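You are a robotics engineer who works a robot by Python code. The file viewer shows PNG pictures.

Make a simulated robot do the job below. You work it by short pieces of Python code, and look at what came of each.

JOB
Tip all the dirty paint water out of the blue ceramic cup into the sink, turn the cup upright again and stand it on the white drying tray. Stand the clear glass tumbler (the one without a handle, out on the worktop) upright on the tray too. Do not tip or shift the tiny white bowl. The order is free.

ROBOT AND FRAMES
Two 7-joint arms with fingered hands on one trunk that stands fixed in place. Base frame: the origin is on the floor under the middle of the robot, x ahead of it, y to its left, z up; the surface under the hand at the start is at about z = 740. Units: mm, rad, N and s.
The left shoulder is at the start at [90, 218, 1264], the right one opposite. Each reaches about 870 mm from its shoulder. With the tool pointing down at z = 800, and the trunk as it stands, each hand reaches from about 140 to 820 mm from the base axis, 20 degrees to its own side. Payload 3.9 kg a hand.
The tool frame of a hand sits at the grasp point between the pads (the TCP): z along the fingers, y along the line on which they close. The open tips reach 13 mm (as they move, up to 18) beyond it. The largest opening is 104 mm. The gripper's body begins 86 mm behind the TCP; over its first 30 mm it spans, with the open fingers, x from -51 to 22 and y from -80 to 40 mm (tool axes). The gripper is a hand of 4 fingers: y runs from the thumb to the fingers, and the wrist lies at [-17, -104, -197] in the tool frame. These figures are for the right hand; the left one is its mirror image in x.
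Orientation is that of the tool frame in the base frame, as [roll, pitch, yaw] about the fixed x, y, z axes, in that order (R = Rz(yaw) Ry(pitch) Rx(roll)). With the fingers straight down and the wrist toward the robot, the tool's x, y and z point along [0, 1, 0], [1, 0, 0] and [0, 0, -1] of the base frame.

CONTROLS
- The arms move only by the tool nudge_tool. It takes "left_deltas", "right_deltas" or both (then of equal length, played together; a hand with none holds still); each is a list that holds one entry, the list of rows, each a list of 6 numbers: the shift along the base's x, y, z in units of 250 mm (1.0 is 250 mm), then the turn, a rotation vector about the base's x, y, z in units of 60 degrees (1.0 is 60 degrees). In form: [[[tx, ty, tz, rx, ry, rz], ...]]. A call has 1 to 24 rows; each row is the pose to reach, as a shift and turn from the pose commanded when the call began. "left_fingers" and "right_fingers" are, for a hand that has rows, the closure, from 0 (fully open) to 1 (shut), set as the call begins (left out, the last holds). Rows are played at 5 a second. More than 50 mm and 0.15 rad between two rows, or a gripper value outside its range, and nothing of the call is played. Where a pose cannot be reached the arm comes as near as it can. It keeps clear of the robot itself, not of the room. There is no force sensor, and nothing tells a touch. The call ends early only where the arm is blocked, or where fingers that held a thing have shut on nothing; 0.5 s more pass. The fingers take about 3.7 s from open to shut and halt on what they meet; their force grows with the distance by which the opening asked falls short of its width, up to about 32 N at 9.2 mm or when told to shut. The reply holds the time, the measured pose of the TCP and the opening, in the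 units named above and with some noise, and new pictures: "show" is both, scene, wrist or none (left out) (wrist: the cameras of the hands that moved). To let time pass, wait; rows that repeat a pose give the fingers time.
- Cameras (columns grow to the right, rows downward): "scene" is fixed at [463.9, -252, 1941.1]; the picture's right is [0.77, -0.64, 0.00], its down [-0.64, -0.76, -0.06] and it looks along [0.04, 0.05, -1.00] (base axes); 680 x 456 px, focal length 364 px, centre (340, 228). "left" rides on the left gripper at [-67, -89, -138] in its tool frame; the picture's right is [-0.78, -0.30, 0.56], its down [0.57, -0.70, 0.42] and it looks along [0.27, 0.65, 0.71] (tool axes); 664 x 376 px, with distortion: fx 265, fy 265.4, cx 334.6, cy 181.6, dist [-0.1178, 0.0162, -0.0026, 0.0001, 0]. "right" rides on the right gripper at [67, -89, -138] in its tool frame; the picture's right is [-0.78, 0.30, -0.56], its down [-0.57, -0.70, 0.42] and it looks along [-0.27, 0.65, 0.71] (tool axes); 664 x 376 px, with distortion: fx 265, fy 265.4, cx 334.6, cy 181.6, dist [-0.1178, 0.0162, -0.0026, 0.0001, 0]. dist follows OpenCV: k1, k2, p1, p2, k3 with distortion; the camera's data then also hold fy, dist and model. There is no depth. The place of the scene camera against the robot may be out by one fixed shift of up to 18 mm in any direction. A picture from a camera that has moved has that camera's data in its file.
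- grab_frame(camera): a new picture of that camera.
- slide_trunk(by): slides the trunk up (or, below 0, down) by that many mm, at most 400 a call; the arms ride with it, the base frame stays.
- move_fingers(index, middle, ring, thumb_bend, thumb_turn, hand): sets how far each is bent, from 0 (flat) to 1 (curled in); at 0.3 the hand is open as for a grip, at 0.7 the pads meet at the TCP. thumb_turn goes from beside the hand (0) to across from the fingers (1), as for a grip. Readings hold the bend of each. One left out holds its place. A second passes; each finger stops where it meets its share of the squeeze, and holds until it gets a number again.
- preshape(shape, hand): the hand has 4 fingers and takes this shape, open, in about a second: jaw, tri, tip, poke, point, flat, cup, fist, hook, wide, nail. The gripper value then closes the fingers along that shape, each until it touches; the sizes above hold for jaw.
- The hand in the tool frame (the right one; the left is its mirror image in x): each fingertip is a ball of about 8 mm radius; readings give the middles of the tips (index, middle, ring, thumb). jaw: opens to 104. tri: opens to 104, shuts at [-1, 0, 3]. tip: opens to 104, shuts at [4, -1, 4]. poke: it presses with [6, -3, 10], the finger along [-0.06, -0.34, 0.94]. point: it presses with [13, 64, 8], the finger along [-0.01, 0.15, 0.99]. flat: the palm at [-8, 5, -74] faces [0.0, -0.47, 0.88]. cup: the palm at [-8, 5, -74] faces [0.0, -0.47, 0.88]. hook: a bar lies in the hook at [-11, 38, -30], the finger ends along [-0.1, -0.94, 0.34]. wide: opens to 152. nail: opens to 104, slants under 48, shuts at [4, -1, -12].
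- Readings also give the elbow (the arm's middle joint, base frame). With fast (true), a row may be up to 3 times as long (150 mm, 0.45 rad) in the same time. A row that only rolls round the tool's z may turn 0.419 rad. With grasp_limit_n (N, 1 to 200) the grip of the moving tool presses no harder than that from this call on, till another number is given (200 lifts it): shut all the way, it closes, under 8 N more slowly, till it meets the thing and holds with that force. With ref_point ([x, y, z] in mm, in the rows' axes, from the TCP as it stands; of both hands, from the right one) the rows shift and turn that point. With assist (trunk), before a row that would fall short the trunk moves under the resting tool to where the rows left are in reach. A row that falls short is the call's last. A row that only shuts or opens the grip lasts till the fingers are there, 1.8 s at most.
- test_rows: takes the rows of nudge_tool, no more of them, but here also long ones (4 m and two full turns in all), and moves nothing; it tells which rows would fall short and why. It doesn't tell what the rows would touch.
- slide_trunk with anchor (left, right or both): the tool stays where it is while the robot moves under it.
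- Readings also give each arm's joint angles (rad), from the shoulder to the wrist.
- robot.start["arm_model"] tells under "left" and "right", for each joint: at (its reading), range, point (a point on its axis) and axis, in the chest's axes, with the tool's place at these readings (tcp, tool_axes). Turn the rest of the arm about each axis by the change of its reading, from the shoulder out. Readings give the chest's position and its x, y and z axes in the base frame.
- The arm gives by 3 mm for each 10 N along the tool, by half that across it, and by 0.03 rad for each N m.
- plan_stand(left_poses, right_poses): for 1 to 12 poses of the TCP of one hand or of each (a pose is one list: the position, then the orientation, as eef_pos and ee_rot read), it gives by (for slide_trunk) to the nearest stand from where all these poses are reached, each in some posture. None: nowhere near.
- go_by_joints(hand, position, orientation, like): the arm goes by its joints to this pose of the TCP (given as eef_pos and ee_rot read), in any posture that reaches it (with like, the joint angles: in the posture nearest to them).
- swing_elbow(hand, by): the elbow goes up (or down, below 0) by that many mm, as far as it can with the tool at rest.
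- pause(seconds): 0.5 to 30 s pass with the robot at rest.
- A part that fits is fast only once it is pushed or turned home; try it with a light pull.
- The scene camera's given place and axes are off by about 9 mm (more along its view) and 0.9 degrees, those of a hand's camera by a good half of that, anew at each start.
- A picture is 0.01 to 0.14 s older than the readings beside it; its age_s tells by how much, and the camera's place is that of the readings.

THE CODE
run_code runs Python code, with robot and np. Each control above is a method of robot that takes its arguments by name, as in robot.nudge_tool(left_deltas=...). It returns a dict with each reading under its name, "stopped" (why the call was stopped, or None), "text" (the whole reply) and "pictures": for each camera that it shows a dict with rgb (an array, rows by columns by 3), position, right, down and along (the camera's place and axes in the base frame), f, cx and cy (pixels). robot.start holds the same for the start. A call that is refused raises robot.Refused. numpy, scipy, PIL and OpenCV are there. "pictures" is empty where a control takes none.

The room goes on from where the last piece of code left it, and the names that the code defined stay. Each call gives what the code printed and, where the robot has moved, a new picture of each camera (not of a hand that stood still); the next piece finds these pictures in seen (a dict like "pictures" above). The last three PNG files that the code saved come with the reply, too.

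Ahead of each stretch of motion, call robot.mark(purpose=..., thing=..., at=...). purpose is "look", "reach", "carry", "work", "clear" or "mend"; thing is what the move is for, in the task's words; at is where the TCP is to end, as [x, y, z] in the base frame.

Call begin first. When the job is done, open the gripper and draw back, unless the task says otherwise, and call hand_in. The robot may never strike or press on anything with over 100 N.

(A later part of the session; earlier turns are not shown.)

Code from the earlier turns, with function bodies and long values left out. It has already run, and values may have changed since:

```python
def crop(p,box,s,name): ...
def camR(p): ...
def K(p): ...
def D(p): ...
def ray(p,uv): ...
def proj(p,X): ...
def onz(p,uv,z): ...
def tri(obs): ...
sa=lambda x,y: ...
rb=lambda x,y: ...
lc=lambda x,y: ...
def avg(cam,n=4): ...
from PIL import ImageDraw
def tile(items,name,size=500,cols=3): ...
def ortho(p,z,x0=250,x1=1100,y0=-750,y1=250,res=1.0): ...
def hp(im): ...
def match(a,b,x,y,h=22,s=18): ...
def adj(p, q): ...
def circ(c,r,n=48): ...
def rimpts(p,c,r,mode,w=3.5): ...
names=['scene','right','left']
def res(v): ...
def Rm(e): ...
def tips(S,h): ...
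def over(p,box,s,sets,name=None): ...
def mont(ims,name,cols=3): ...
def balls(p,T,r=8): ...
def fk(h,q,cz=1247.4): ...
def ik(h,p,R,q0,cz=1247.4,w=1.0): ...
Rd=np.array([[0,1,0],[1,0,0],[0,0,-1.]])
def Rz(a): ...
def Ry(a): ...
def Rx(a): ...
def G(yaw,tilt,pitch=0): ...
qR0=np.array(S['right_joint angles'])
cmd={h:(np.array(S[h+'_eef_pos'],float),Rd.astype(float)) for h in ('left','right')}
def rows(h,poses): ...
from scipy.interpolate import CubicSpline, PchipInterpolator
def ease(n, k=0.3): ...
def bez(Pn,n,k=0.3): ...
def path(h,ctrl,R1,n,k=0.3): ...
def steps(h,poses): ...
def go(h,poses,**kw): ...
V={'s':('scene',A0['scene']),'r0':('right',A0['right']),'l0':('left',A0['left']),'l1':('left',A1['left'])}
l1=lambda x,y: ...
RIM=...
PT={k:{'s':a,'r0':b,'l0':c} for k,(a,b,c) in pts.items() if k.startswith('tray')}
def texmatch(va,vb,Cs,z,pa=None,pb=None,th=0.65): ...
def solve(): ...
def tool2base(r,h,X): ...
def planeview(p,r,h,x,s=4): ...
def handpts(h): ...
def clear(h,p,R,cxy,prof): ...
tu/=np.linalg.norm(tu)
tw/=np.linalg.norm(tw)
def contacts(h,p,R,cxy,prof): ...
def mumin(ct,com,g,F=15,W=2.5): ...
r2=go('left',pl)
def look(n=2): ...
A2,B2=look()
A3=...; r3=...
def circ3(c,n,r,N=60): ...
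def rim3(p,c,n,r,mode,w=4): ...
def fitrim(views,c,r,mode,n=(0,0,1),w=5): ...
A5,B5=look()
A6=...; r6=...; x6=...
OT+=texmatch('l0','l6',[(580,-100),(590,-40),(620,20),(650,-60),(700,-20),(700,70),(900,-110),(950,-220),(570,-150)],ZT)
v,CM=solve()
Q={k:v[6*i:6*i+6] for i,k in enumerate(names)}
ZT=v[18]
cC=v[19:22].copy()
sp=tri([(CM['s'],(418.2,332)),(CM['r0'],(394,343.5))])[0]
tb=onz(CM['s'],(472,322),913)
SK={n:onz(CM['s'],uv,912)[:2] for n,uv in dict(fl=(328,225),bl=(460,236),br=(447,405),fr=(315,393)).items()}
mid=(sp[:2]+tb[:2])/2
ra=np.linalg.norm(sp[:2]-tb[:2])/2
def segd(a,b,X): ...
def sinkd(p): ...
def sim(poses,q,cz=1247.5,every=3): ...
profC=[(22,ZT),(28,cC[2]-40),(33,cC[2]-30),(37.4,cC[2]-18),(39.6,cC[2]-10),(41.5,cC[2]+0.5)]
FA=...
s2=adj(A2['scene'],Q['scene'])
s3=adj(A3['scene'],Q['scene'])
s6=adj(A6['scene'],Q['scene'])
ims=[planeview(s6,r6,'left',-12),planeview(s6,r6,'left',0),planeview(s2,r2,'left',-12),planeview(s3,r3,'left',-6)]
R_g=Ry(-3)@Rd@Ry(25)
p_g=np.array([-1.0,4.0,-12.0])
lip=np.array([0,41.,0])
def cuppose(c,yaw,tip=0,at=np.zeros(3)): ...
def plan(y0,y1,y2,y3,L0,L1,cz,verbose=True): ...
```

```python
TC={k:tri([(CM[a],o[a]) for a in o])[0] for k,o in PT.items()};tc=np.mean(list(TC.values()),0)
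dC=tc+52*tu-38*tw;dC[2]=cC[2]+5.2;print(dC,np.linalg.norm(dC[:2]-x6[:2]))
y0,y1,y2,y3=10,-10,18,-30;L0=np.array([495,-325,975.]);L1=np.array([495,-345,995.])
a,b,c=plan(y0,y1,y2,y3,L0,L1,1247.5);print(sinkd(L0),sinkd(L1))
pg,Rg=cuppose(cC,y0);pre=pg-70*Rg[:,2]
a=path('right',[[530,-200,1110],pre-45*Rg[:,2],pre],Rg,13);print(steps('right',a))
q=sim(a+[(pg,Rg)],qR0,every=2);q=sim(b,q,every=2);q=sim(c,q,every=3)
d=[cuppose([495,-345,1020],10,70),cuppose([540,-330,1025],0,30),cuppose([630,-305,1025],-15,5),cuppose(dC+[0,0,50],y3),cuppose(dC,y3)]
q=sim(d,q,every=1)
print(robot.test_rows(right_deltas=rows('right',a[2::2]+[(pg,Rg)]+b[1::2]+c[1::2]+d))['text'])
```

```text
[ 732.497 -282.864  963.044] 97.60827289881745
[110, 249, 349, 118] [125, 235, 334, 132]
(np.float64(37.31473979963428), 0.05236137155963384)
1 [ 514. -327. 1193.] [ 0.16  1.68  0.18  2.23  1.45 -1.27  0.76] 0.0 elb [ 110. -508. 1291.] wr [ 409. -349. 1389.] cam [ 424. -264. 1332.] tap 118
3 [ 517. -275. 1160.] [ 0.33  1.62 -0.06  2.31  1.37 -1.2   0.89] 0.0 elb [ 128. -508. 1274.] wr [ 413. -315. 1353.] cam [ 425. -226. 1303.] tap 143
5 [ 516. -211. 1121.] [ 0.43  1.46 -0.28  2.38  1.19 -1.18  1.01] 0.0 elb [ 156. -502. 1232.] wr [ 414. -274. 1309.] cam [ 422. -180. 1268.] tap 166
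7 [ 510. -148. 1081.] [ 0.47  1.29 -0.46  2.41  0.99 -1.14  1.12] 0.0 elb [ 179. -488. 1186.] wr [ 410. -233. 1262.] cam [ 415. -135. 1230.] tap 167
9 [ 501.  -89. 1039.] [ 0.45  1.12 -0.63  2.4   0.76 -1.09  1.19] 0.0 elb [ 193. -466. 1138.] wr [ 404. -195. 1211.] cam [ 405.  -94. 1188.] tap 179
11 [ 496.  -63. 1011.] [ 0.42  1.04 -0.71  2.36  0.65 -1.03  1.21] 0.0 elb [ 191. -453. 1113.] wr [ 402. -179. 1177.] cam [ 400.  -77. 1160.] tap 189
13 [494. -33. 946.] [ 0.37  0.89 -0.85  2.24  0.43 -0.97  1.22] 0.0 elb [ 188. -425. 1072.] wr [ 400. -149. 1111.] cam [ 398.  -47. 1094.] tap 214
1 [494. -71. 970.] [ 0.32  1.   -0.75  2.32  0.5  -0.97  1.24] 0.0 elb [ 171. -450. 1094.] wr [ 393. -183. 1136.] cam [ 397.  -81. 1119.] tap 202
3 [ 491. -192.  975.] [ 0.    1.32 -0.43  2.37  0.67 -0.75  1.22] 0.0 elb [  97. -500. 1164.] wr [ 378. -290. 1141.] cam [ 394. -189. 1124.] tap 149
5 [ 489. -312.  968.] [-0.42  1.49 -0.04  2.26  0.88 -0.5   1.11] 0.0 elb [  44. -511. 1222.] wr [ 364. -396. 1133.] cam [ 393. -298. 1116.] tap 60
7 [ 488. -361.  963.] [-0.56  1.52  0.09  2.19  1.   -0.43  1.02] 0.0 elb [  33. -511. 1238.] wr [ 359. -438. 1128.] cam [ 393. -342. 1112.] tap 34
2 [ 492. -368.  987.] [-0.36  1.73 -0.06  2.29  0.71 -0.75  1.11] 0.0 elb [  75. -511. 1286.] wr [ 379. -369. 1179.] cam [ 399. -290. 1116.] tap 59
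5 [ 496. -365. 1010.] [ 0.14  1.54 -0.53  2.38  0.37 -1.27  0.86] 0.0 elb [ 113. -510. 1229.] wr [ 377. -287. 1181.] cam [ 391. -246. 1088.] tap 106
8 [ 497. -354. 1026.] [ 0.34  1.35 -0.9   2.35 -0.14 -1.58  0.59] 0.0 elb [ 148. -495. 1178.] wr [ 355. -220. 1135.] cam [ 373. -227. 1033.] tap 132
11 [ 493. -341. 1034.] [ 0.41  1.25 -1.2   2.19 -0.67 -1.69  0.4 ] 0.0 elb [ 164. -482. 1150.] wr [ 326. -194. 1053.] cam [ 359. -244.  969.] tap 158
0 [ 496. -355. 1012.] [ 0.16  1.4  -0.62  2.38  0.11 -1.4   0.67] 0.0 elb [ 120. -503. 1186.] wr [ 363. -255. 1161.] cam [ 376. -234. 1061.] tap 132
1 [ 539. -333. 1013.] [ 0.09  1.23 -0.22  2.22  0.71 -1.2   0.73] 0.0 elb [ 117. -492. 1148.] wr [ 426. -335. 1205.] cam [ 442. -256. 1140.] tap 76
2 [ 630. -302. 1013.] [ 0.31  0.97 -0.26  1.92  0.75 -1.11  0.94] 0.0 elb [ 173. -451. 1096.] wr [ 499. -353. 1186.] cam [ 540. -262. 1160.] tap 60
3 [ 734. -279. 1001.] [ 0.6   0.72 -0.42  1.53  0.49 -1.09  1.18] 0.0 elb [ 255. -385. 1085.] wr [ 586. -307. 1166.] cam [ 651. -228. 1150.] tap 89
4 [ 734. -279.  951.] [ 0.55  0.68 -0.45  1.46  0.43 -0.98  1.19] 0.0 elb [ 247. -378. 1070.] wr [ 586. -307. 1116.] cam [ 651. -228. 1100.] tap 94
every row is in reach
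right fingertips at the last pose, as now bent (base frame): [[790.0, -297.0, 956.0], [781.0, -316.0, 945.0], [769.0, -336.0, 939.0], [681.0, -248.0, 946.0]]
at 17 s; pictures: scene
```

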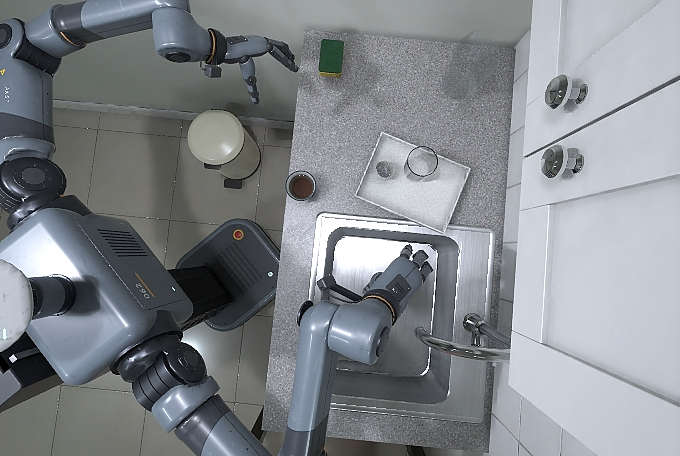

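```python
robot.mark(purpose='reach',thing='blue ceramic cup',at=[float(x) for x in pg])
rp=robot.preshape(shape='wide',hand='right');print(rp['right_bend'],rp['right_fingertips'])
r7=go('right',a,right_fingers=0.18);print(r7['right_bend'],r7['right_fingertips'])
A7,B7=look()
sets=[(circ(cC,40.2),'red')]
mont([over(B7['right'],(180,116,440,376),2.7,sets),over(B7['scene'],(240,130,380,270),5,sets),over(B7['left'],(464,176,664,376),3.5,sets+[(balls(B7['left'],tips(r7,'right')),'cyan')])],'c7.png')
```

```text
[0.15, 0.17, 0.15, 0.0, 0.96] [[14.8, 81.8, -14.4], [-11.2, 80.8, -10.8], [-37.0, 80.1, -14.1], [0.4, -82.8, -14.0]]
t 21.4 stopped None pos [494.8, -62.8, 1008.9] err [-1.402 -0.258 -0.299] rot err [-0.006 -0.003  0.004]
  w 124.5 q [0.44, 1.061, -0.745, 2.367, 0.639, -1.007, 1.232] elbow [195.8, -455.1, 1120.5] chest [-0.0, -0.7, 1247.8]
[0.25, 0.25, 0.23, 0.0, 0.97] [[13.2, 68.9, -5.3], [-10.4, 69.7, -1.6], [-35.7, 69.6, -5.6], [-0.4, -69.4, -3.7]]
at 21 s; pictures: scene, right
```

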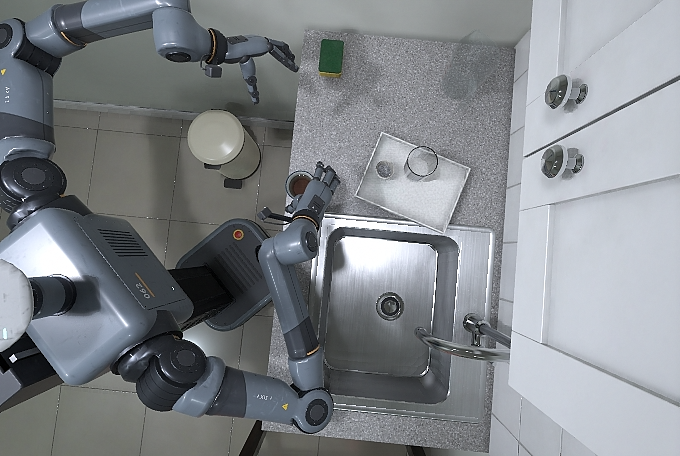

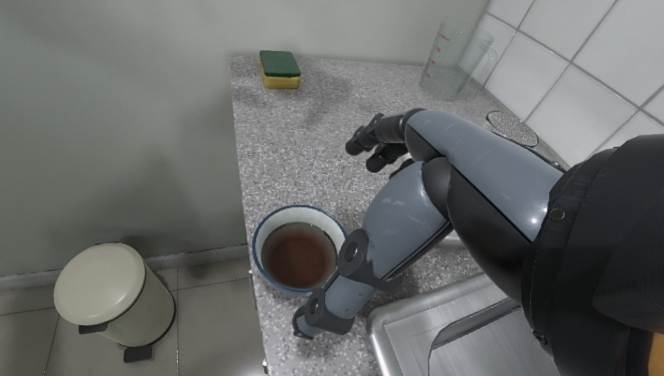

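View /workdir/runs/start0/c7.png

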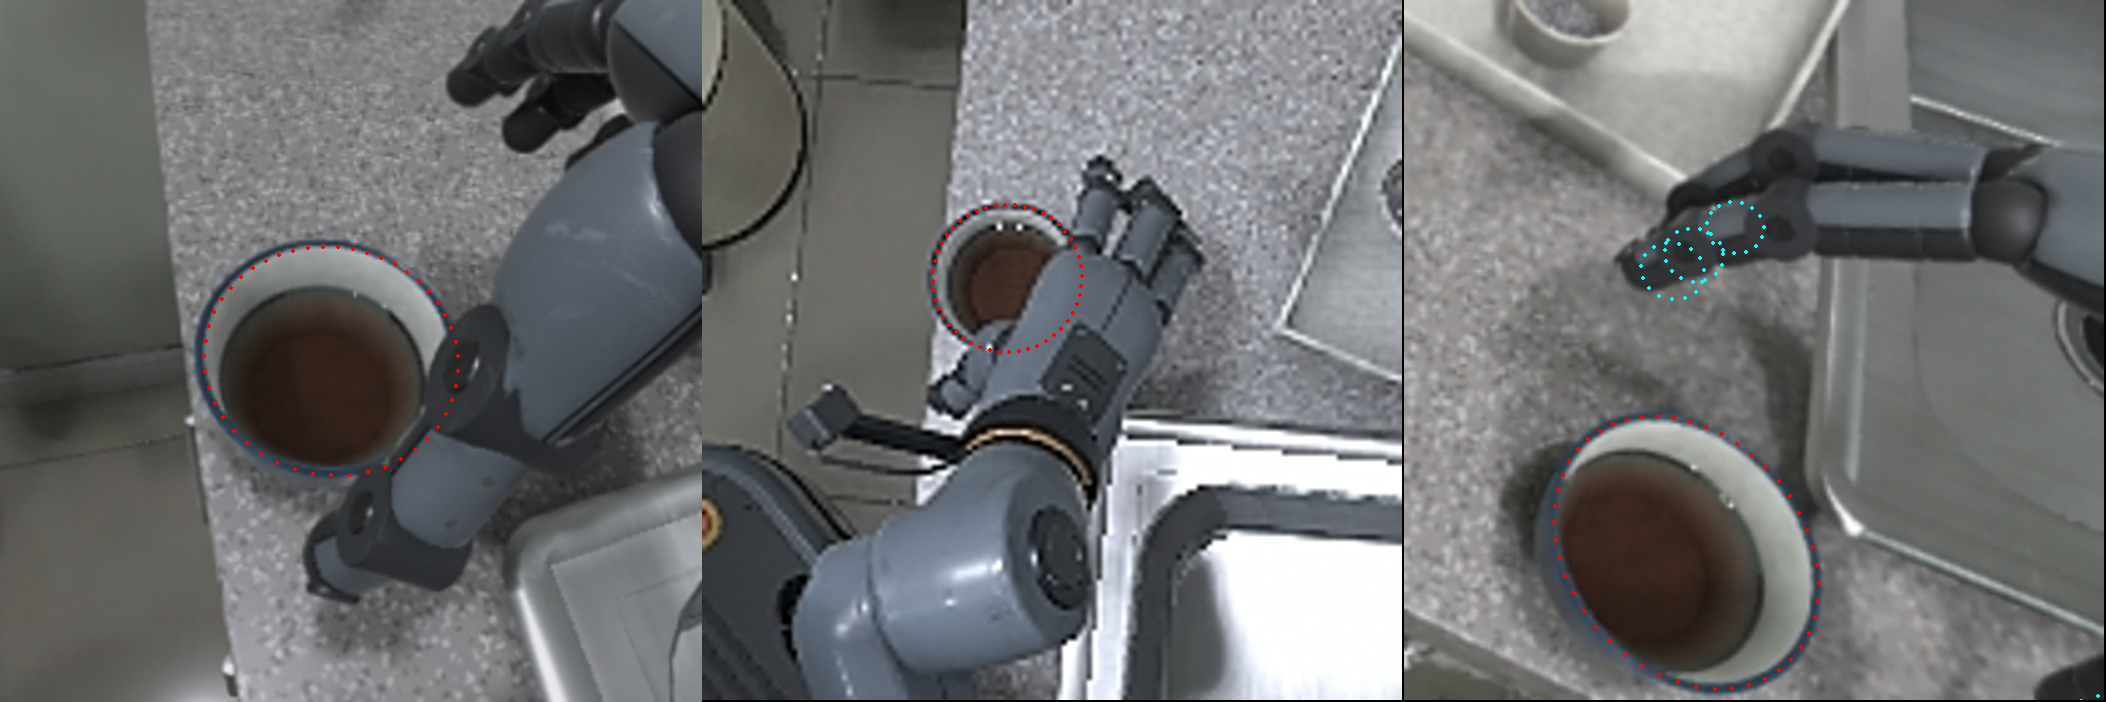

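```python
V['r7']=('right',A7['right']);RIM['C']['r7']=rim3(B7['right'],cC,[0,0,1],40.2,'blue',5)
OT+=texmatch('l0','r7',[(620,30),(660,60),(700,20),(700,70),(700,120),(760,80),(850,100)],ZT)
v,CM=solve();Q={k:v[6*i:6*i+6] for i,k in enumerate(names)};ZT=v[18];print(v[19:22]-cC)
if np.linalg.norm(v[19:22]-cC)<5:
    cC=v[19:22].copy();pg,Rg=cuppose(cC,y0)
    robot.mark(purpose='reach',thing='blue ceramic cup',at=[float(x) for x in pg])
    r8=go('right',path('right',[pg],Rg,8,0.45));print(r8['right_fingertips'])
    A8,B8=look()
    x8=fitrim([B8['left'],B8['right']],cC,v[22],'blue');print(tips(r8,'right')-x8[:3])
    sets=[(circ(cC,40.2),'red')]
    mont([over(B8['right'],(180,116,440,376),2.7,sets),over(B8['scene'],(240,130,380,270),5,sets),over(B8['left'],(464,176,664,376),3.5,sets+[(balls(B8['left'],tips(r8,'right')),'cyan')])],'c8.png')
```

```text
(620, 30) [ 0.89 -0.34  2.58] (660, 60) [ 0.9  -0.02  2.63] (700, 70) [ 0.91 -0.23  2.26] (700, 120) [0.94 0.08 2.9 ] (760, 80) [ 0.92 -0.19  2.65] 
[[-3.952 -2.473 10.579 -0.005  0.003  0.012]
 [-1.694  2.886 -9.872  0.002  0.005  0.001]
 [-1.647  2.411  0.684  0.003 -0.004 -0.025]] 
 [ 911.268  493.911  -36.798  958.384   40.3    797.278   33.982 1002.349   38.516] 
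 [1.679 2.326 1.078 1.64  0.156 2.558 1.144 1.485 0.161] 1.0521491891246175 
 [[-0.012 -0.007  0.016 -0.     0.     0.   ]
 [-0.211 -0.114 -0.169 -0.     0.    -0.   ]
 [-0.132 -0.058  0.117  0.002 -0.    -0.001]
 [ 0.836  0.32  -0.424  0.    -0.001 -0.   ]
 [-0.42  -0.092  0.388 -0.001  0.001  0.002]
 [-0.218 -0.08  -0.076 -0.001 -0.    -0.001]
 [ 0.152  0.21   0.067  0.    -0.     0.   ]]
[-2.103 -0.201  0.54 ]
t 23.4 stopped None pos [492.2, -33.4, 945.4] err [-0.032 -0.368 -0.984] rot err [-0.     0.004  0.001]
  w 124.5 q [0.4, 0.918, -0.887, 2.244, 0.431, -0.949, 1.255] elbow [192.2, -428.2, 1080.9] chest [-0.1, -0.8, 1248.0]
[[13.2, 68.9, -5.3], [-10.4, 69.7, -1.6], [-35.7, 69.6, -5.6], [-0.4, -69.4, -3.7]]
rim [493.527 -35.691 958.355] lean deg [-0.351 -0.003] n [36, 33] rms 0.31
[[ 64.24   23.794   0.762]
 [ 69.126   4.529 -12.514]
 [ 73.665 -19.669 -19.583]
 [-69.395 -11.74  -13.145]]
at 23 s; pictures: scene, right
```

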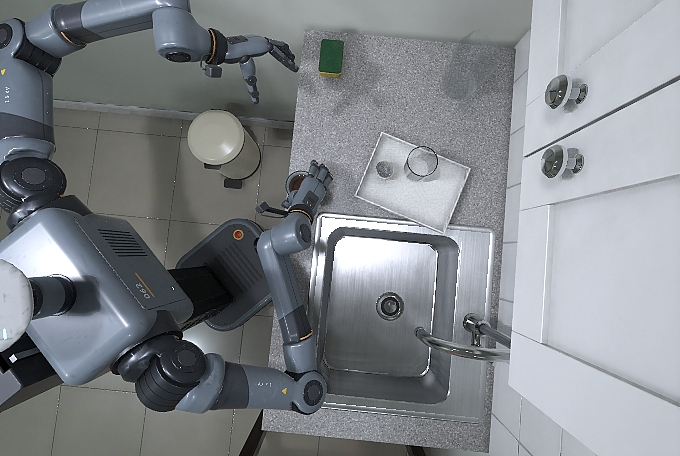

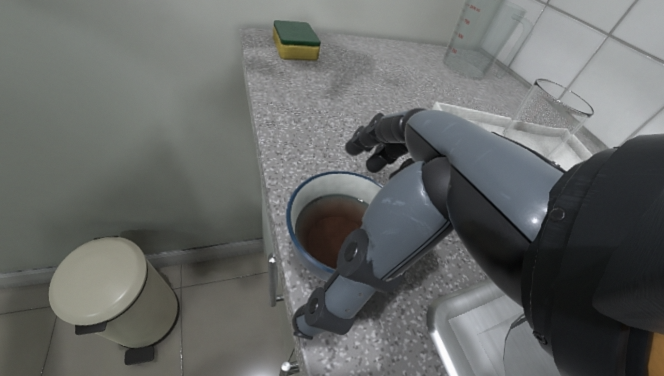

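View /workdir/runs/start0/c8.png

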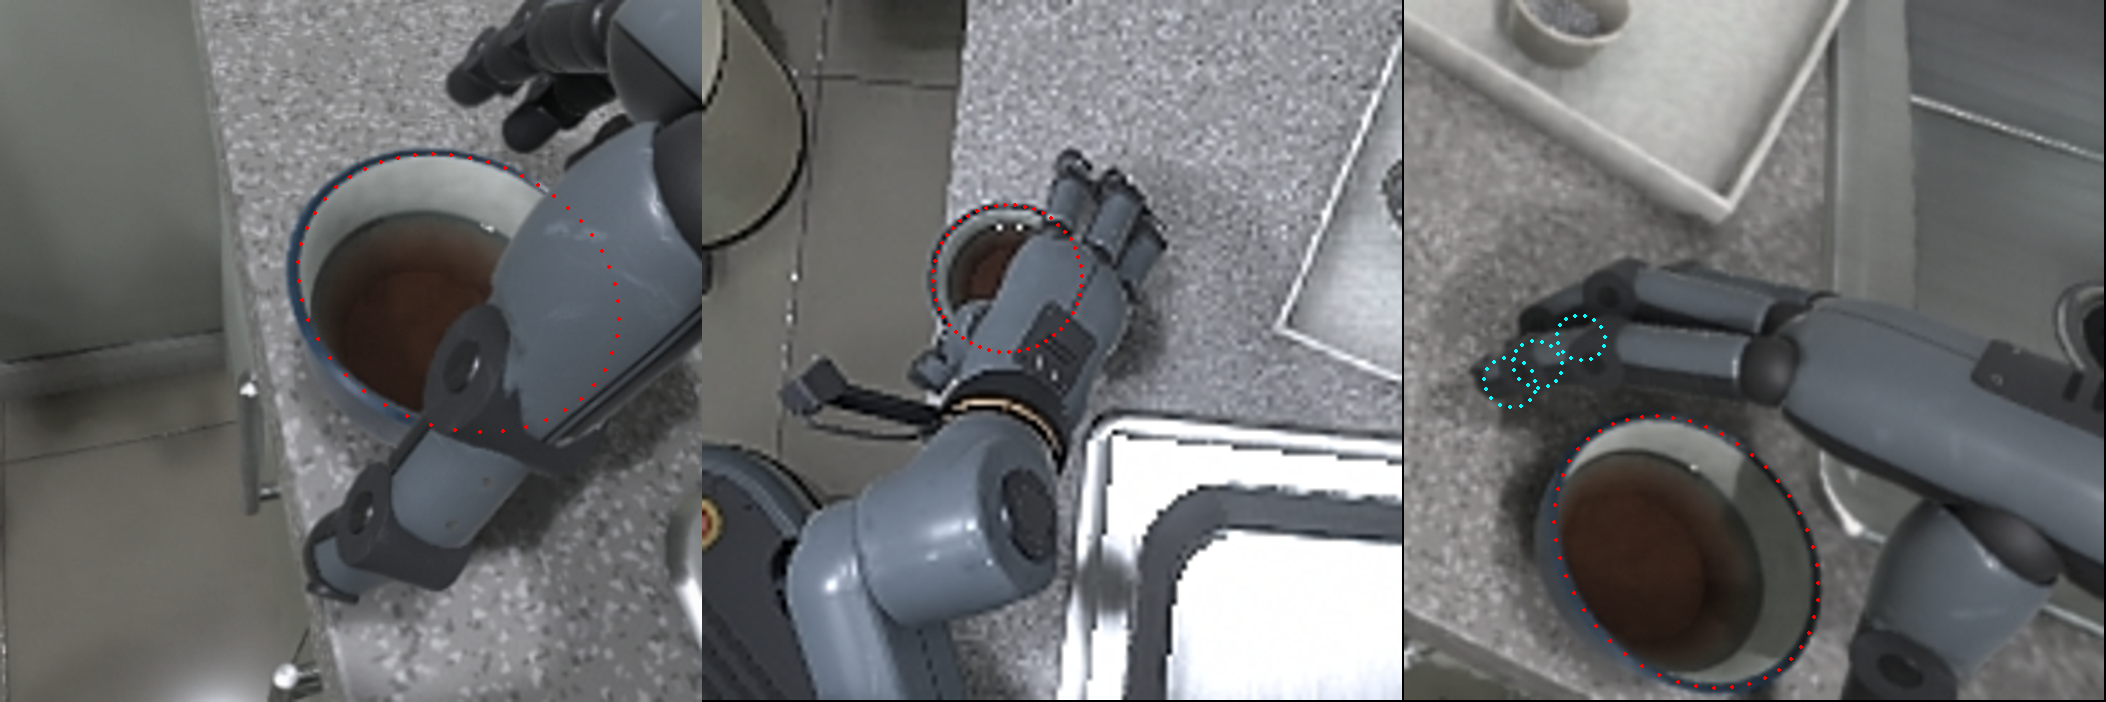

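```python
r9=go('right',[cmd['right']],right_fingers=1.0,grasp_limit_n=15);print(r9['right_bend'],r9['right_fingertips'])
A9,B9=look()
x9=fitrim([B9['left'],B9['right']],cC,v[22],'blue');T=tips(r9,'right')-x9[:3];print(T,np.linalg.norm(T[:,:2],axis=1))
x9r=fitrim([B9['right']],cC,v[22],'blue')
sets=[(circ(cC,40.2),'red')]
mont([over(B9['right'],(180,116,440,376),2.7,sets),over(B9['scene'],(240,130,380,270),5,sets),over(B9['left'],(464,176,664,376),3.5,sets)],'c9.png')
```

```text
t 26.1 stopped None pos [492.6, -33.6, 946.6] err [ 0.368 -0.568  0.216] rot err [0.001 0.001 0.003]
  w 87.3 q [0.4, 0.918, -0.885, 2.246, 0.431, -0.948, 1.255] elbow [192.2, -428.2, 1080.9] chest [-0.3, -0.6, 1248.0]
[0.35, 0.41, 0.42, 0.36, 0.99] [[10.8, 49.9, 4.4], [-11.4, 45.1, 5.0], [-33.6, 43.2, 0.3], [0.7, -47.1, 3.6]]
rim [497.542 -34.145 959.355] lean deg [ 0.193 -0.16 ] n [24, 26] rms 0.32
[[ 42.029  20.79   -9.607]
 [ 41.313   0.492 -19.791]
 [ 43.601 -21.55  -25.032]
 [-51.474  -5.596 -18.129]] [46.89  41.316 48.636 51.777]
numpy/_core/_methods.py:222: RuntimeWarning: Degrees of freedom <= 0 for slice
  ret = _var(a, axis=axis, dtype=dtype, out=out, ddof=ddof,
numpy/_core/_methods.py:180: RuntimeWarning: invalid value encountered in divide
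  arrmean = um.true_divide(arrmean, div, out=arrmean,
numpy/_core/_methods.py:214: RuntimeWarning: invalid value encountered in scalar divide
  ret = ret.dtype.type(ret / rcount)
rim [ 417.706  -72.436 1111.995] lean deg [40.658 76.342] n [0] rms nan
at 26 s; pictures: scene, right
```

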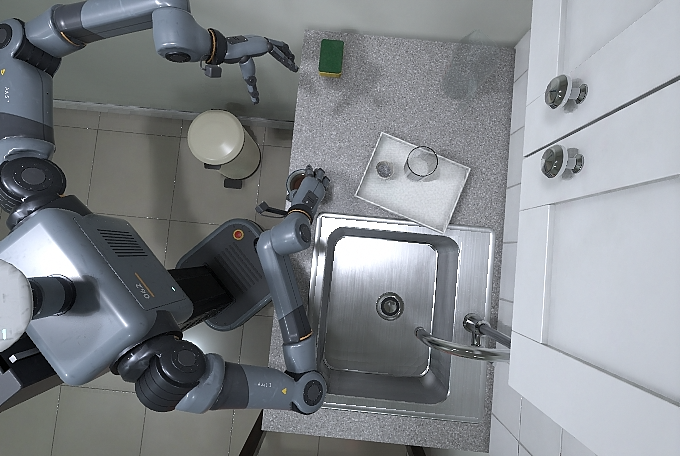

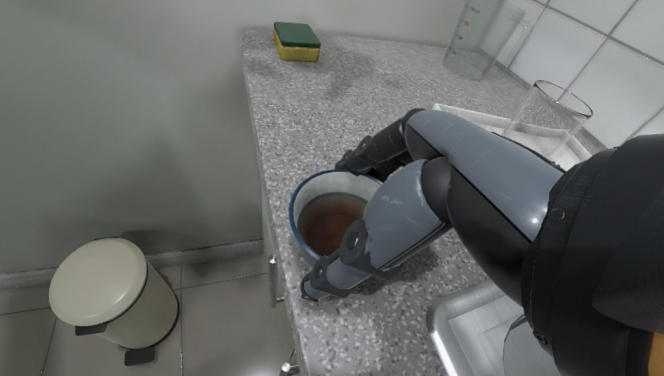

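View /workdir/runs/start0/c9.png

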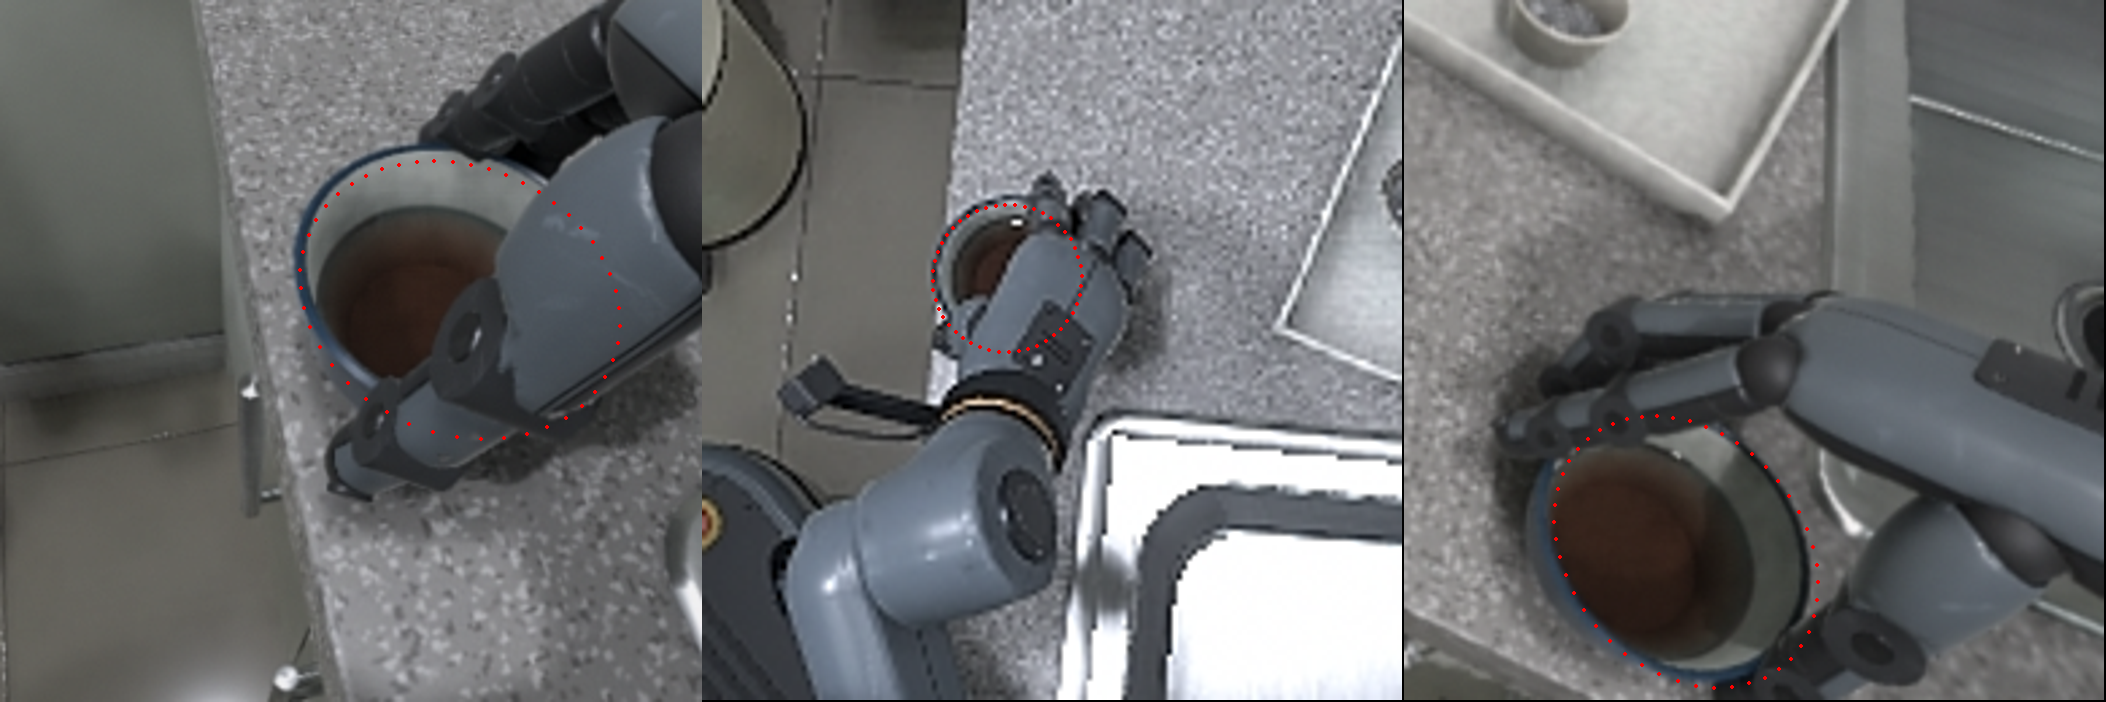

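```python
g=robot.grab_frame(camera='right');print(g['text'])
```

```text
taken
at 26 s; pictures: none, as the robot has not moved
```

```python
ps,Rs=cuppose(L0,y1,0,lip)
robot.mark(purpose='carry',thing='blue ceramic cup',at=[float(x) for x in ps])
r10=go('right',path('right',[pg+[0,0,15],pg+[0,-5,24]],Rg,7,0.5),right_fingers=1.0,grasp_limit_n=25);print(r10['right_bend'],r10['right_fingertips'])
A10,B10=look()
x10=fitrim([B10['left'],B10['right']],x9[:3]+[0,-5,23],v[22],'blue',w=7);T=tips(r10,'right')-x10[:3];print(T,np.linalg.norm(T[:,:2],axis=1))
for r_,x_ in ((r9,x9),(r10,x10)): print('in tool',Rm(r_['right_ee_rot']).T@(x_[:3]-r_['right_eef_pos']))
sets=[(circ3(x10[:3],np.r_[x10[3:],1],40.2),'red')]
mont([over(B10['right'],(180,116,440,376),2.7,sets),over(B10['scene'],(240,130,380,270),5,sets),over(B10['left'],(464,176,664,376),3.5,sets)],'c10.png')
```

```text
t 27.8 stopped None pos [491.4, -37.7, 970.0] err [-0.832  0.332 -0.384] rot err [-0.001  0.004  0.004]
  w 87.0 q [0.421, 0.953, -0.846, 2.295, 0.492, -0.988, 1.255] elbow [198.5, -436.5, 1091.1] chest [0.1, -0.8, 1248.0]
[0.37, 0.41, 0.42, 0.36, 0.99] [[11.7, 47.6, 6.0], [-11.4, 45.1, 5.0], [-33.6, 43.2, 0.3], [-1.3, -46.2, 4.8]]
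rim [497.726 -39.744 981.256] lean deg [-0.309  0.995] n [24, 27] rms 0.28
[[ 38.151  23.424  -9.446]
 [ 39.912   2.032 -18.397]
 [ 42.217 -20.02  -23.588]
 [-51.654  -5.279 -18.395]] [44.769 39.964 46.723 51.923]
in tool [  4.02    5.415 -11.913]
in tool [  1.781   6.402 -11.257]
at 28 s; pictures: scene, right
```

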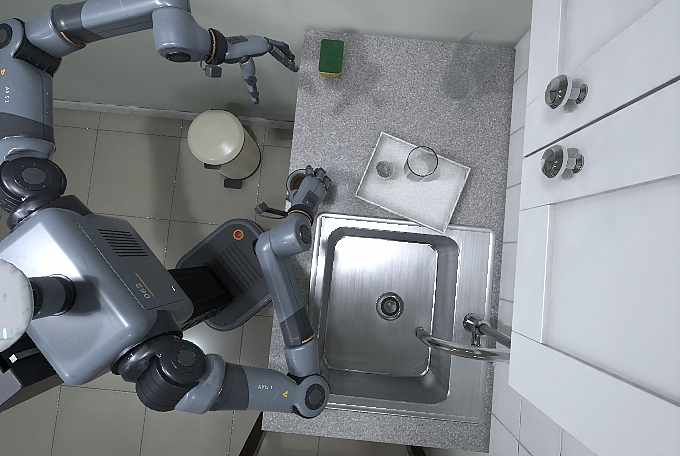

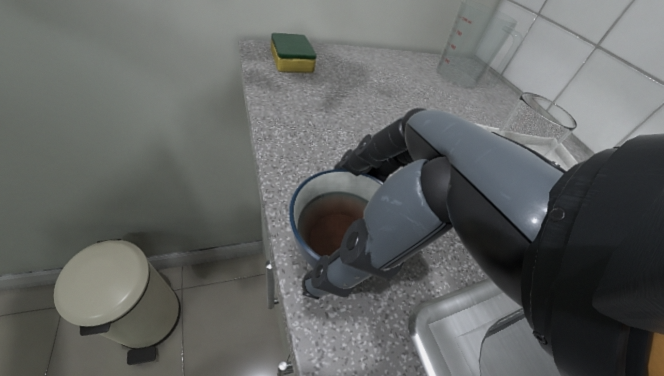

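View /workdir/runs/start0/c10.png

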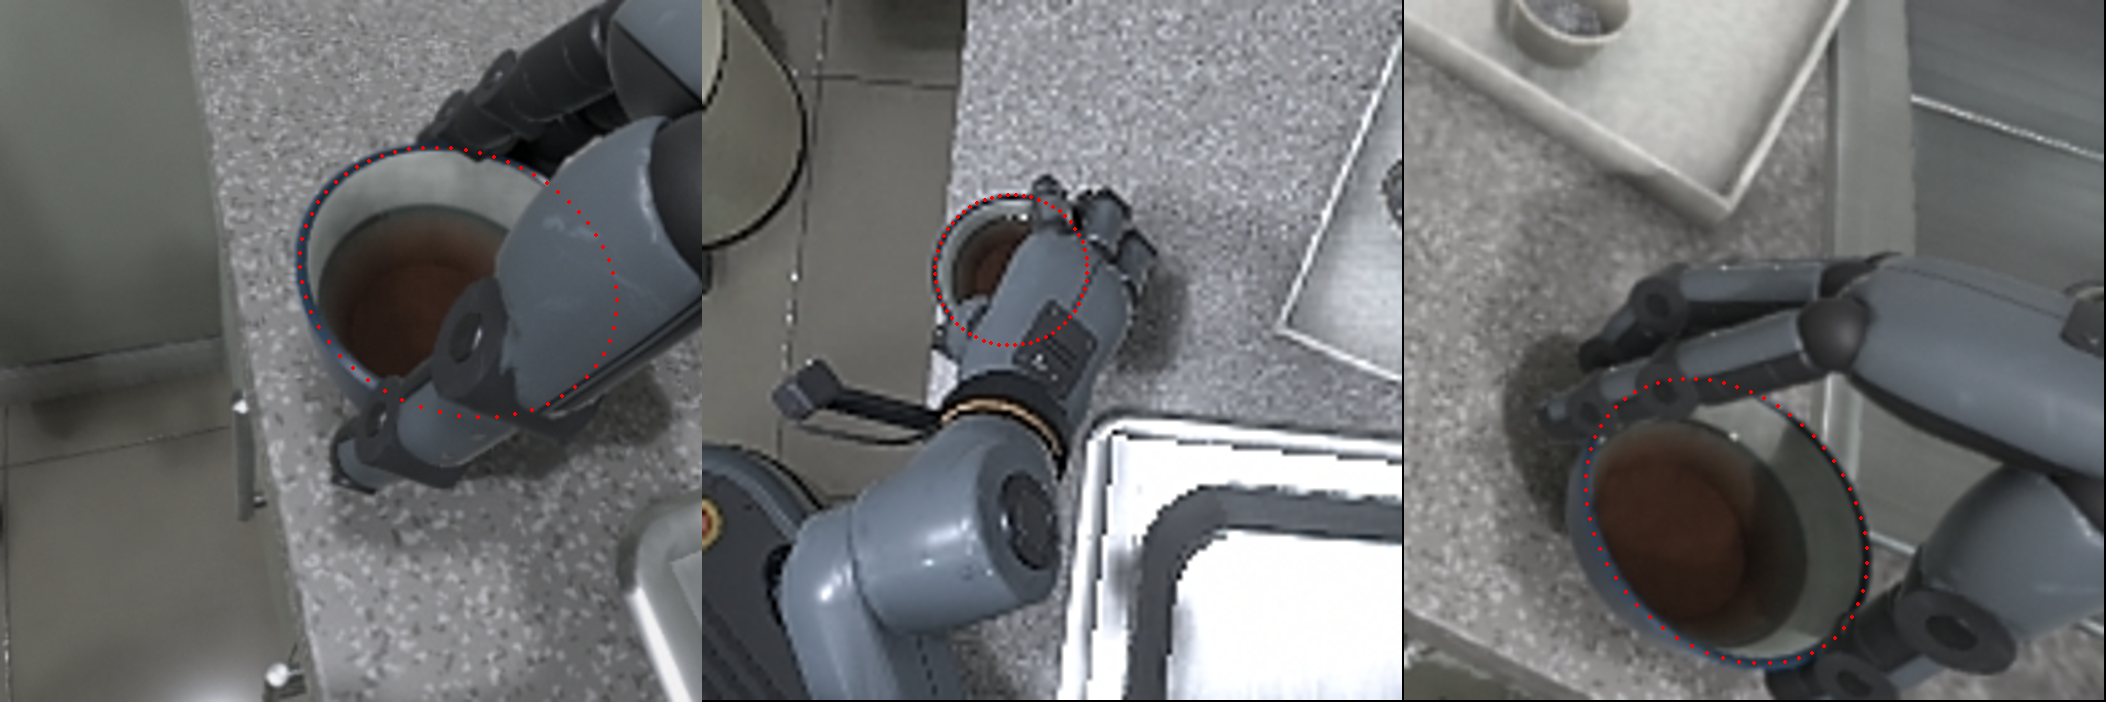

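```python
cin=np.array([2.5,6,-11.5]);p_g=-R_g@cin;print(p_g)
p0,R0=cmd['right'];Ls=p0+Rz(y0)@(lip-p_g)
L0=np.array([495,-328,978.]);n=18
Pn,s=bez([Ls,Ls+[0,-60,12],L0+[0,80,6],L0],n,0.45)
b=[cuppose(p,y0+(y1-y0)*a,6*np.clip((a-0.7)/0.3,0,1)**2,lip) for p,a in zip(Pn,s)]
print(steps('right',b));q=sim(b,np.array(r10['right_joint angles']),every=6)
t=robot.test_rows(right_deltas=rows('right',b))['text'];print(t)
if t.startswith('every'):
    robot.mark(purpose='carry',thing='blue ceramic cup',at=[float(x) for x in b[-1][0]])
    r11=go('right',b);print(r11['right_fingertips'])
    A11,B11=look()
```

```text
[ -5.391   2.594 -11.777]
(np.float64(33.10055939575195), 0.03572773861399769)
5 [ 490. -106.  976.] [ 0.27  1.15 -0.7   2.36  0.56 -0.89  1.26] 0.0 elb [ 152. -475. 1126.] wr [ 387. -216. 1141.] cam [ 393. -114. 1124.] tap 190
11 [ 485. -297.  971.] [-0.41  1.61 -0.1   2.29  0.78 -0.43  1.28] 0.0 elb [  58. -513. 1253.] wr [ 363. -382. 1137.] cam [ 389. -284. 1120.] tap 72
17 [ 483. -366.  970.] [-0.67  1.63  0.16  2.22  0.85 -0.44  1.18] 0.0 elb [  40. -511. 1269.] wr [ 357. -425. 1145.] cam [ 391. -331. 1118.] tap 38
every row is in reach
right fingertips at the last pose, as now bent (base frame): [[532.0, -361.0, 970.0], [525.0, -382.0, 965.0], [521.0, -404.0, 961.0], [437.0, -357.0, 962.0]]
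t 31.7 stopped None pos [482.7, -365.3, 969.8] err [-0.145  0.591 -0.502] rot err [0.003 0.004 0.003]
  w 87.0 q [-0.735, 1.682, 0.199, 2.213, 0.819, -0.389, 1.246] elbow [46.2, -508.6, 1281.9] chest [0.6, 0.4, 1247.4]
[[11.7, 47.6, 6.0], [-11.4, 45.1, 5.0], [-33.6, 43.2, 0.3], [0.0, -45.9, 4.9]]
at 33 s; pictures: scene, right
```

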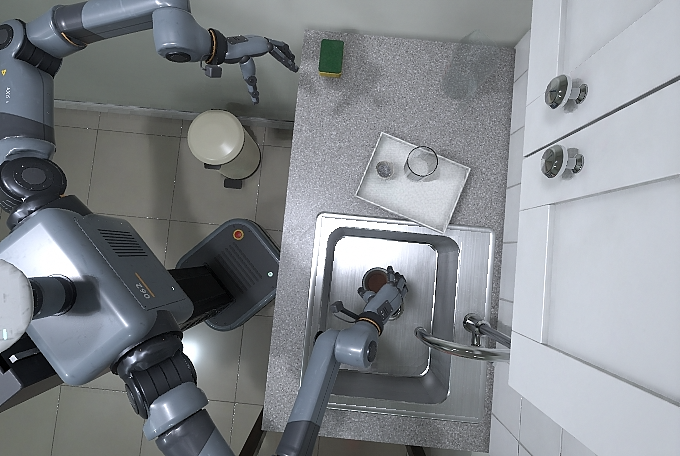

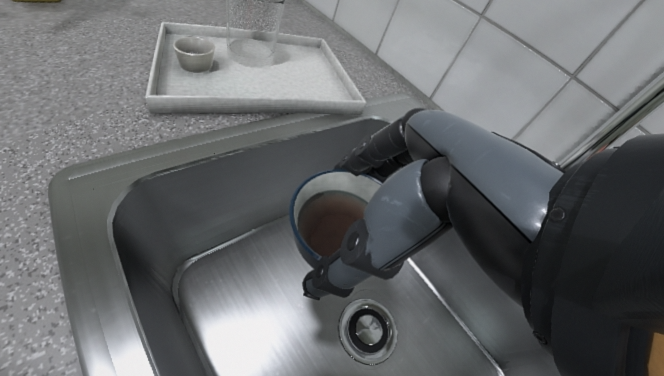

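```python
Lf=PchipInterpolator([6,30,55,80,115],[[495,-328,978],[492,-340,966],[490,-354,960],[490,-360,968],[490,-360,995]])
def pourpose(tp): return cuppose(Lf(tp),y1+(y2-y1)*(tp-6)/109,tp,lip)
c=[pourpose(6+109*s) for s in ease(24,0.12)]
print(steps('right',c));q=sim(c,np.array(r11['right_joint angles']),every=2)
t=robot.test_rows(right_deltas=rows('right',c))['text'];print(t)
```

```text
(np.float64(5.9293557119168385), 0.09299871773484103)
1 [ 483. -368.  971.] [-0.72  1.7   0.19  2.22  0.79 -0.43  1.25] 0.0 elb [  50. -510. 1288.] wr [ 360. -420. 1149.] cam [ 391. -327. 1117.] tap 38
3 [ 483. -374.  972.] [-0.7   1.78  0.18  2.24  0.7  -0.53  1.27] 0.0 elb [  65. -508. 1303.] wr [ 366. -399. 1160.] cam [ 393. -312. 1111.] tap 44
5 [ 484. -379.  975.] [-0.69  1.89  0.15  2.26  0.59 -0.62  1.31] 0.0 elb [  85. -501. 1326.] wr [ 371. -375. 1167.] cam [ 392. -297. 1103.] tap 54
7 [ 485. -383.  978.] [-0.72  2.02  0.15  2.27  0.49 -0.71  1.37] 0.0 elb [ 109. -490. 1352.] wr [ 372. -350. 1168.] cam [ 390. -284. 1091.] tap 66
9 [ 486. -386.  982.] [-0.76  2.14  0.17  2.29  0.4  -0.81  1.42] 0.0 elb [ 134. -474. 1373.] wr [ 371. -324. 1164.] cam [ 386. -272. 1076.] tap 79
11 [ 487. -385.  988.] [-0.81  2.27  0.19  2.31  0.34 -0.94  1.45] 0.0 elb [ 161. -456. 1389.] wr [ 367. -298. 1155.] cam [ 381. -262. 1059.] tap 94
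13 [ 487. -383.  996.] [-0.86  2.4   0.21  2.32  0.3  -1.08  1.46] 0.0 elb [ 187. -434. 1400.] wr [ 361. -273. 1143.] cam [ 375. -254. 1043.] tap 108
15 [ 488. -378. 1005.] [-0.92  2.52  0.24  2.33  0.27 -1.24  1.46] 0.0 elb [ 214. -412. 1404.] wr [ 352. -250. 1127.] cam [ 368. -249. 1025.] tap 115
17 [ 487. -372. 1013.] [-1.1   2.52  0.39  2.31  0.18 -1.44  1.33] 0.6 elb [ 227. -417. 1380.] wr [ 341. -231. 1108.] cam [ 361. -247. 1007.] tap 121
19 [ 486. -365. 1022.] [-1.1   2.52  0.36  2.34  0.08 -1.54  1.24] 18.4 elb [ 227. -417. 1380.] wr [ 325. -230. 1103.] cam [ 355. -249.  990.] tap 128
21 [ 484. -358. 1032.] [-1.1   2.52  0.32  2.36 -0.04 -1.63  1.16] 34.9 elb [ 226. -418. 1379.] wr [ 310. -232. 1098.] cam [ 351. -256.  974.] tap 137
23 [ 483. -356. 1035.] [-1.1   2.52  0.3   2.36 -0.08 -1.66  1.13] 40.0 elb [ 226. -419. 1379.] wr [ 305. -234. 1096.] cam [ 350. -259.  970.] tap 140
every row is in reach
right fingertips at the last pose, as now bent (base frame): [[529.0, -345.0, 1022.0], [527.0, -345.0, 1044.0], [524.0, -340.0, 1066.0], [441.0, -377.0, 1036.0]]
at 33 s; pictures: scene
```

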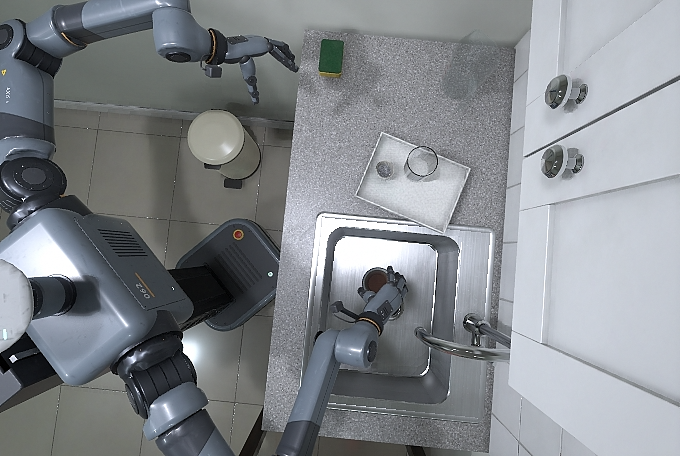

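```python
def variant(yend,end=115,yp=1.0):
    return [cuppose(Lf(min(tp,115)),y1+(yend-y1)*((tp-6)/109)**yp,tp,lip) for tp in 6+(end-6)*ease(24,0.12)]
for yend,end,yp in [(18,135,1),(25,115,1),(10,115,1),(10,115,2),(0,115,1),(-10,115,1),(18,115,2.5)]:
    cc=variant(yend,end,yp);print('==',yend,end,yp,robot.test_rows(right_deltas=rows('right',cc))['text'].split('\n')[0]);sim(cc,np.array(r11['right_joint angles']),every=12)
```

```text
== 18 135 1 every row is in reach
11 [ 487. -383.  996.] [-0.86  2.39  0.21  2.32  0.3  -1.07  1.46] 0.0 elb [ 186. -435. 1400.] wr [ 361. -274. 1144.] cam [ 375. -254. 1043.] tap 108
23 [ 478. -345. 1030.] [-1.1   2.52  0.17  2.33 -0.37 -1.77  0.97] 85.0 elb [ 223. -422. 1378.] wr [ 278. -260. 1077.] cam [ 348. -288.  924.] tap 164
== 25 115 1 every row is in reach
11 [ 488. -385.  988.] [-0.81  2.22  0.18  2.3   0.28 -0.89  1.39] 0.0 elb [ 150. -464. 1382.] wr [ 364. -306. 1155.] cam [ 375. -269. 1059.] tap 94
23 [ 483. -357. 1035.] [-1.1   2.52  0.23  2.34 -0.23 -1.62  1.16] 28.8 elb [ 224. -420. 1378.] wr [ 293. -249. 1085.] cam [ 338. -277.  970.] tap 145
== 10 115 1 every row is in reach
11 [ 485. -385.  988.] [-0.82  2.33  0.21  2.31  0.41 -0.98  1.51] 0.0 elb [ 172. -445. 1397.] wr [ 371. -290. 1155.] cam [ 388. -255. 1059.] tap 93
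23 [ 484. -355. 1035.] [-1.1   2.52  0.38  2.37  0.09 -1.7   1.1 ] 53.5 elb [ 227. -417. 1380.] wr [ 320. -221. 1108.] cam [ 365. -241.  970.] tap 135
== 10 115 2 every row is in reach
11 [ 482. -384.  988.] [-0.81  2.41  0.22  2.31  0.51 -1.02  1.58] 0.0 elb [ 186. -431. 1406.] wr [ 378. -280. 1155.] cam [ 397. -246. 1059.] tap 91
23 [ 484. -355. 1035.] [-1.1   2.52  0.38  2.37  0.09 -1.7   1.1 ] 53.5 elb [ 227. -417. 1380.] wr [ 320. -221. 1108.] cam [ 365. -241.  970.] tap 135
== 0 115 1 every row is in reach
11 [ 482. -384.  988.] [-0.82  2.4   0.23  2.31  0.51 -1.03  1.58] 0.0 elb [ 185. -432. 1405.] wr [ 378. -280. 1155.] cam [ 397. -246. 1059.] tap 91
23 [ 485. -354. 1035.] [-1.1   2.52  0.47  2.36  0.3  -1.76  1.08] 71.2 elb [ 228. -415. 1381.] wr [ 341. -209. 1123.] cam [ 388. -221.  970.] tap 127
== -10 115 1 every row is in reach
11 [ 480. -384.  988.] [-0.83  2.46  0.25  2.3   0.61 -1.07  1.64] 0.0 elb [ 198. -419. 1412.] wr [ 385. -270. 1155.] cam [ 407. -238. 1059.] tap 89
23 [ 486. -354. 1035.] [-1.1   2.52  0.56  2.34  0.49 -1.81  1.08] 89.3 elb [ 229. -413. 1383.] wr [ 362. -202. 1137.] cam [ 413. -205.  970.] tap 119
== 18 115 2.5 every row is in reach
11 [ 482. -384.  988.] [-0.81  2.41  0.22  2.31  0.51 -1.02  1.58] 0.0 elb [ 186. -430. 1407.] wr [ 378. -279. 1155.] cam [ 397. -246. 1059.] tap 91
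23 [ 483. -356. 1035.] [-1.1   2.52  0.3   2.36 -0.08 -1.66  1.13] 40.0 elb [ 226. -419. 1379.] wr [ 305. -234. 1096.] cam [ 350. -259.  970.] tap 140
at 33 s; pictures: scene
```

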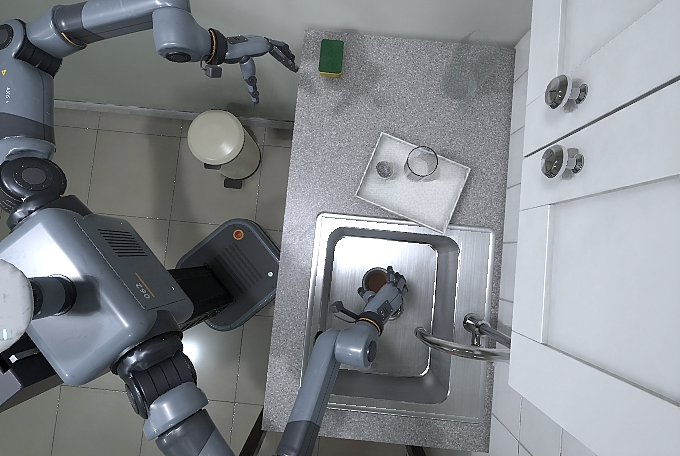

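```python
robot.mark(purpose='work',thing='dirty paint water in the blue ceramic cup',at=[float(x) for x in c[-1][0]])
r12=go('right',c,show='both');print(r12['right_fingertips'])
A12,B12=look()
mont([over(r12['pictures']['right'],(180,116,440,376),2.7,[]),over(B12['right'],(180,116,440,376),2.7,[]),over(B12['scene'],(300,200,440,340),5,[])],'c12.png')
```

```text
t 39.9 stopped None pos [482.3, -356.0, 1033.6] err [-0.856  0.381 -1.185] rot err [-0.001  0.006  0.003]
  w 86.9 q [-0.159, 0.843, -0.56, 2.154, -0.993, -1.3, 0.052] elbow [50.5, -428.2, 1042.8] chest [0.4, 0.4, 1247.5]
[[11.7, 47.6, 6.0], [-10.9, 44.5, 4.8], [-33.6, 43.2, 0.3], [0.0, -46.4, 4.5]]
at 40 s; pictures: scene, right
```

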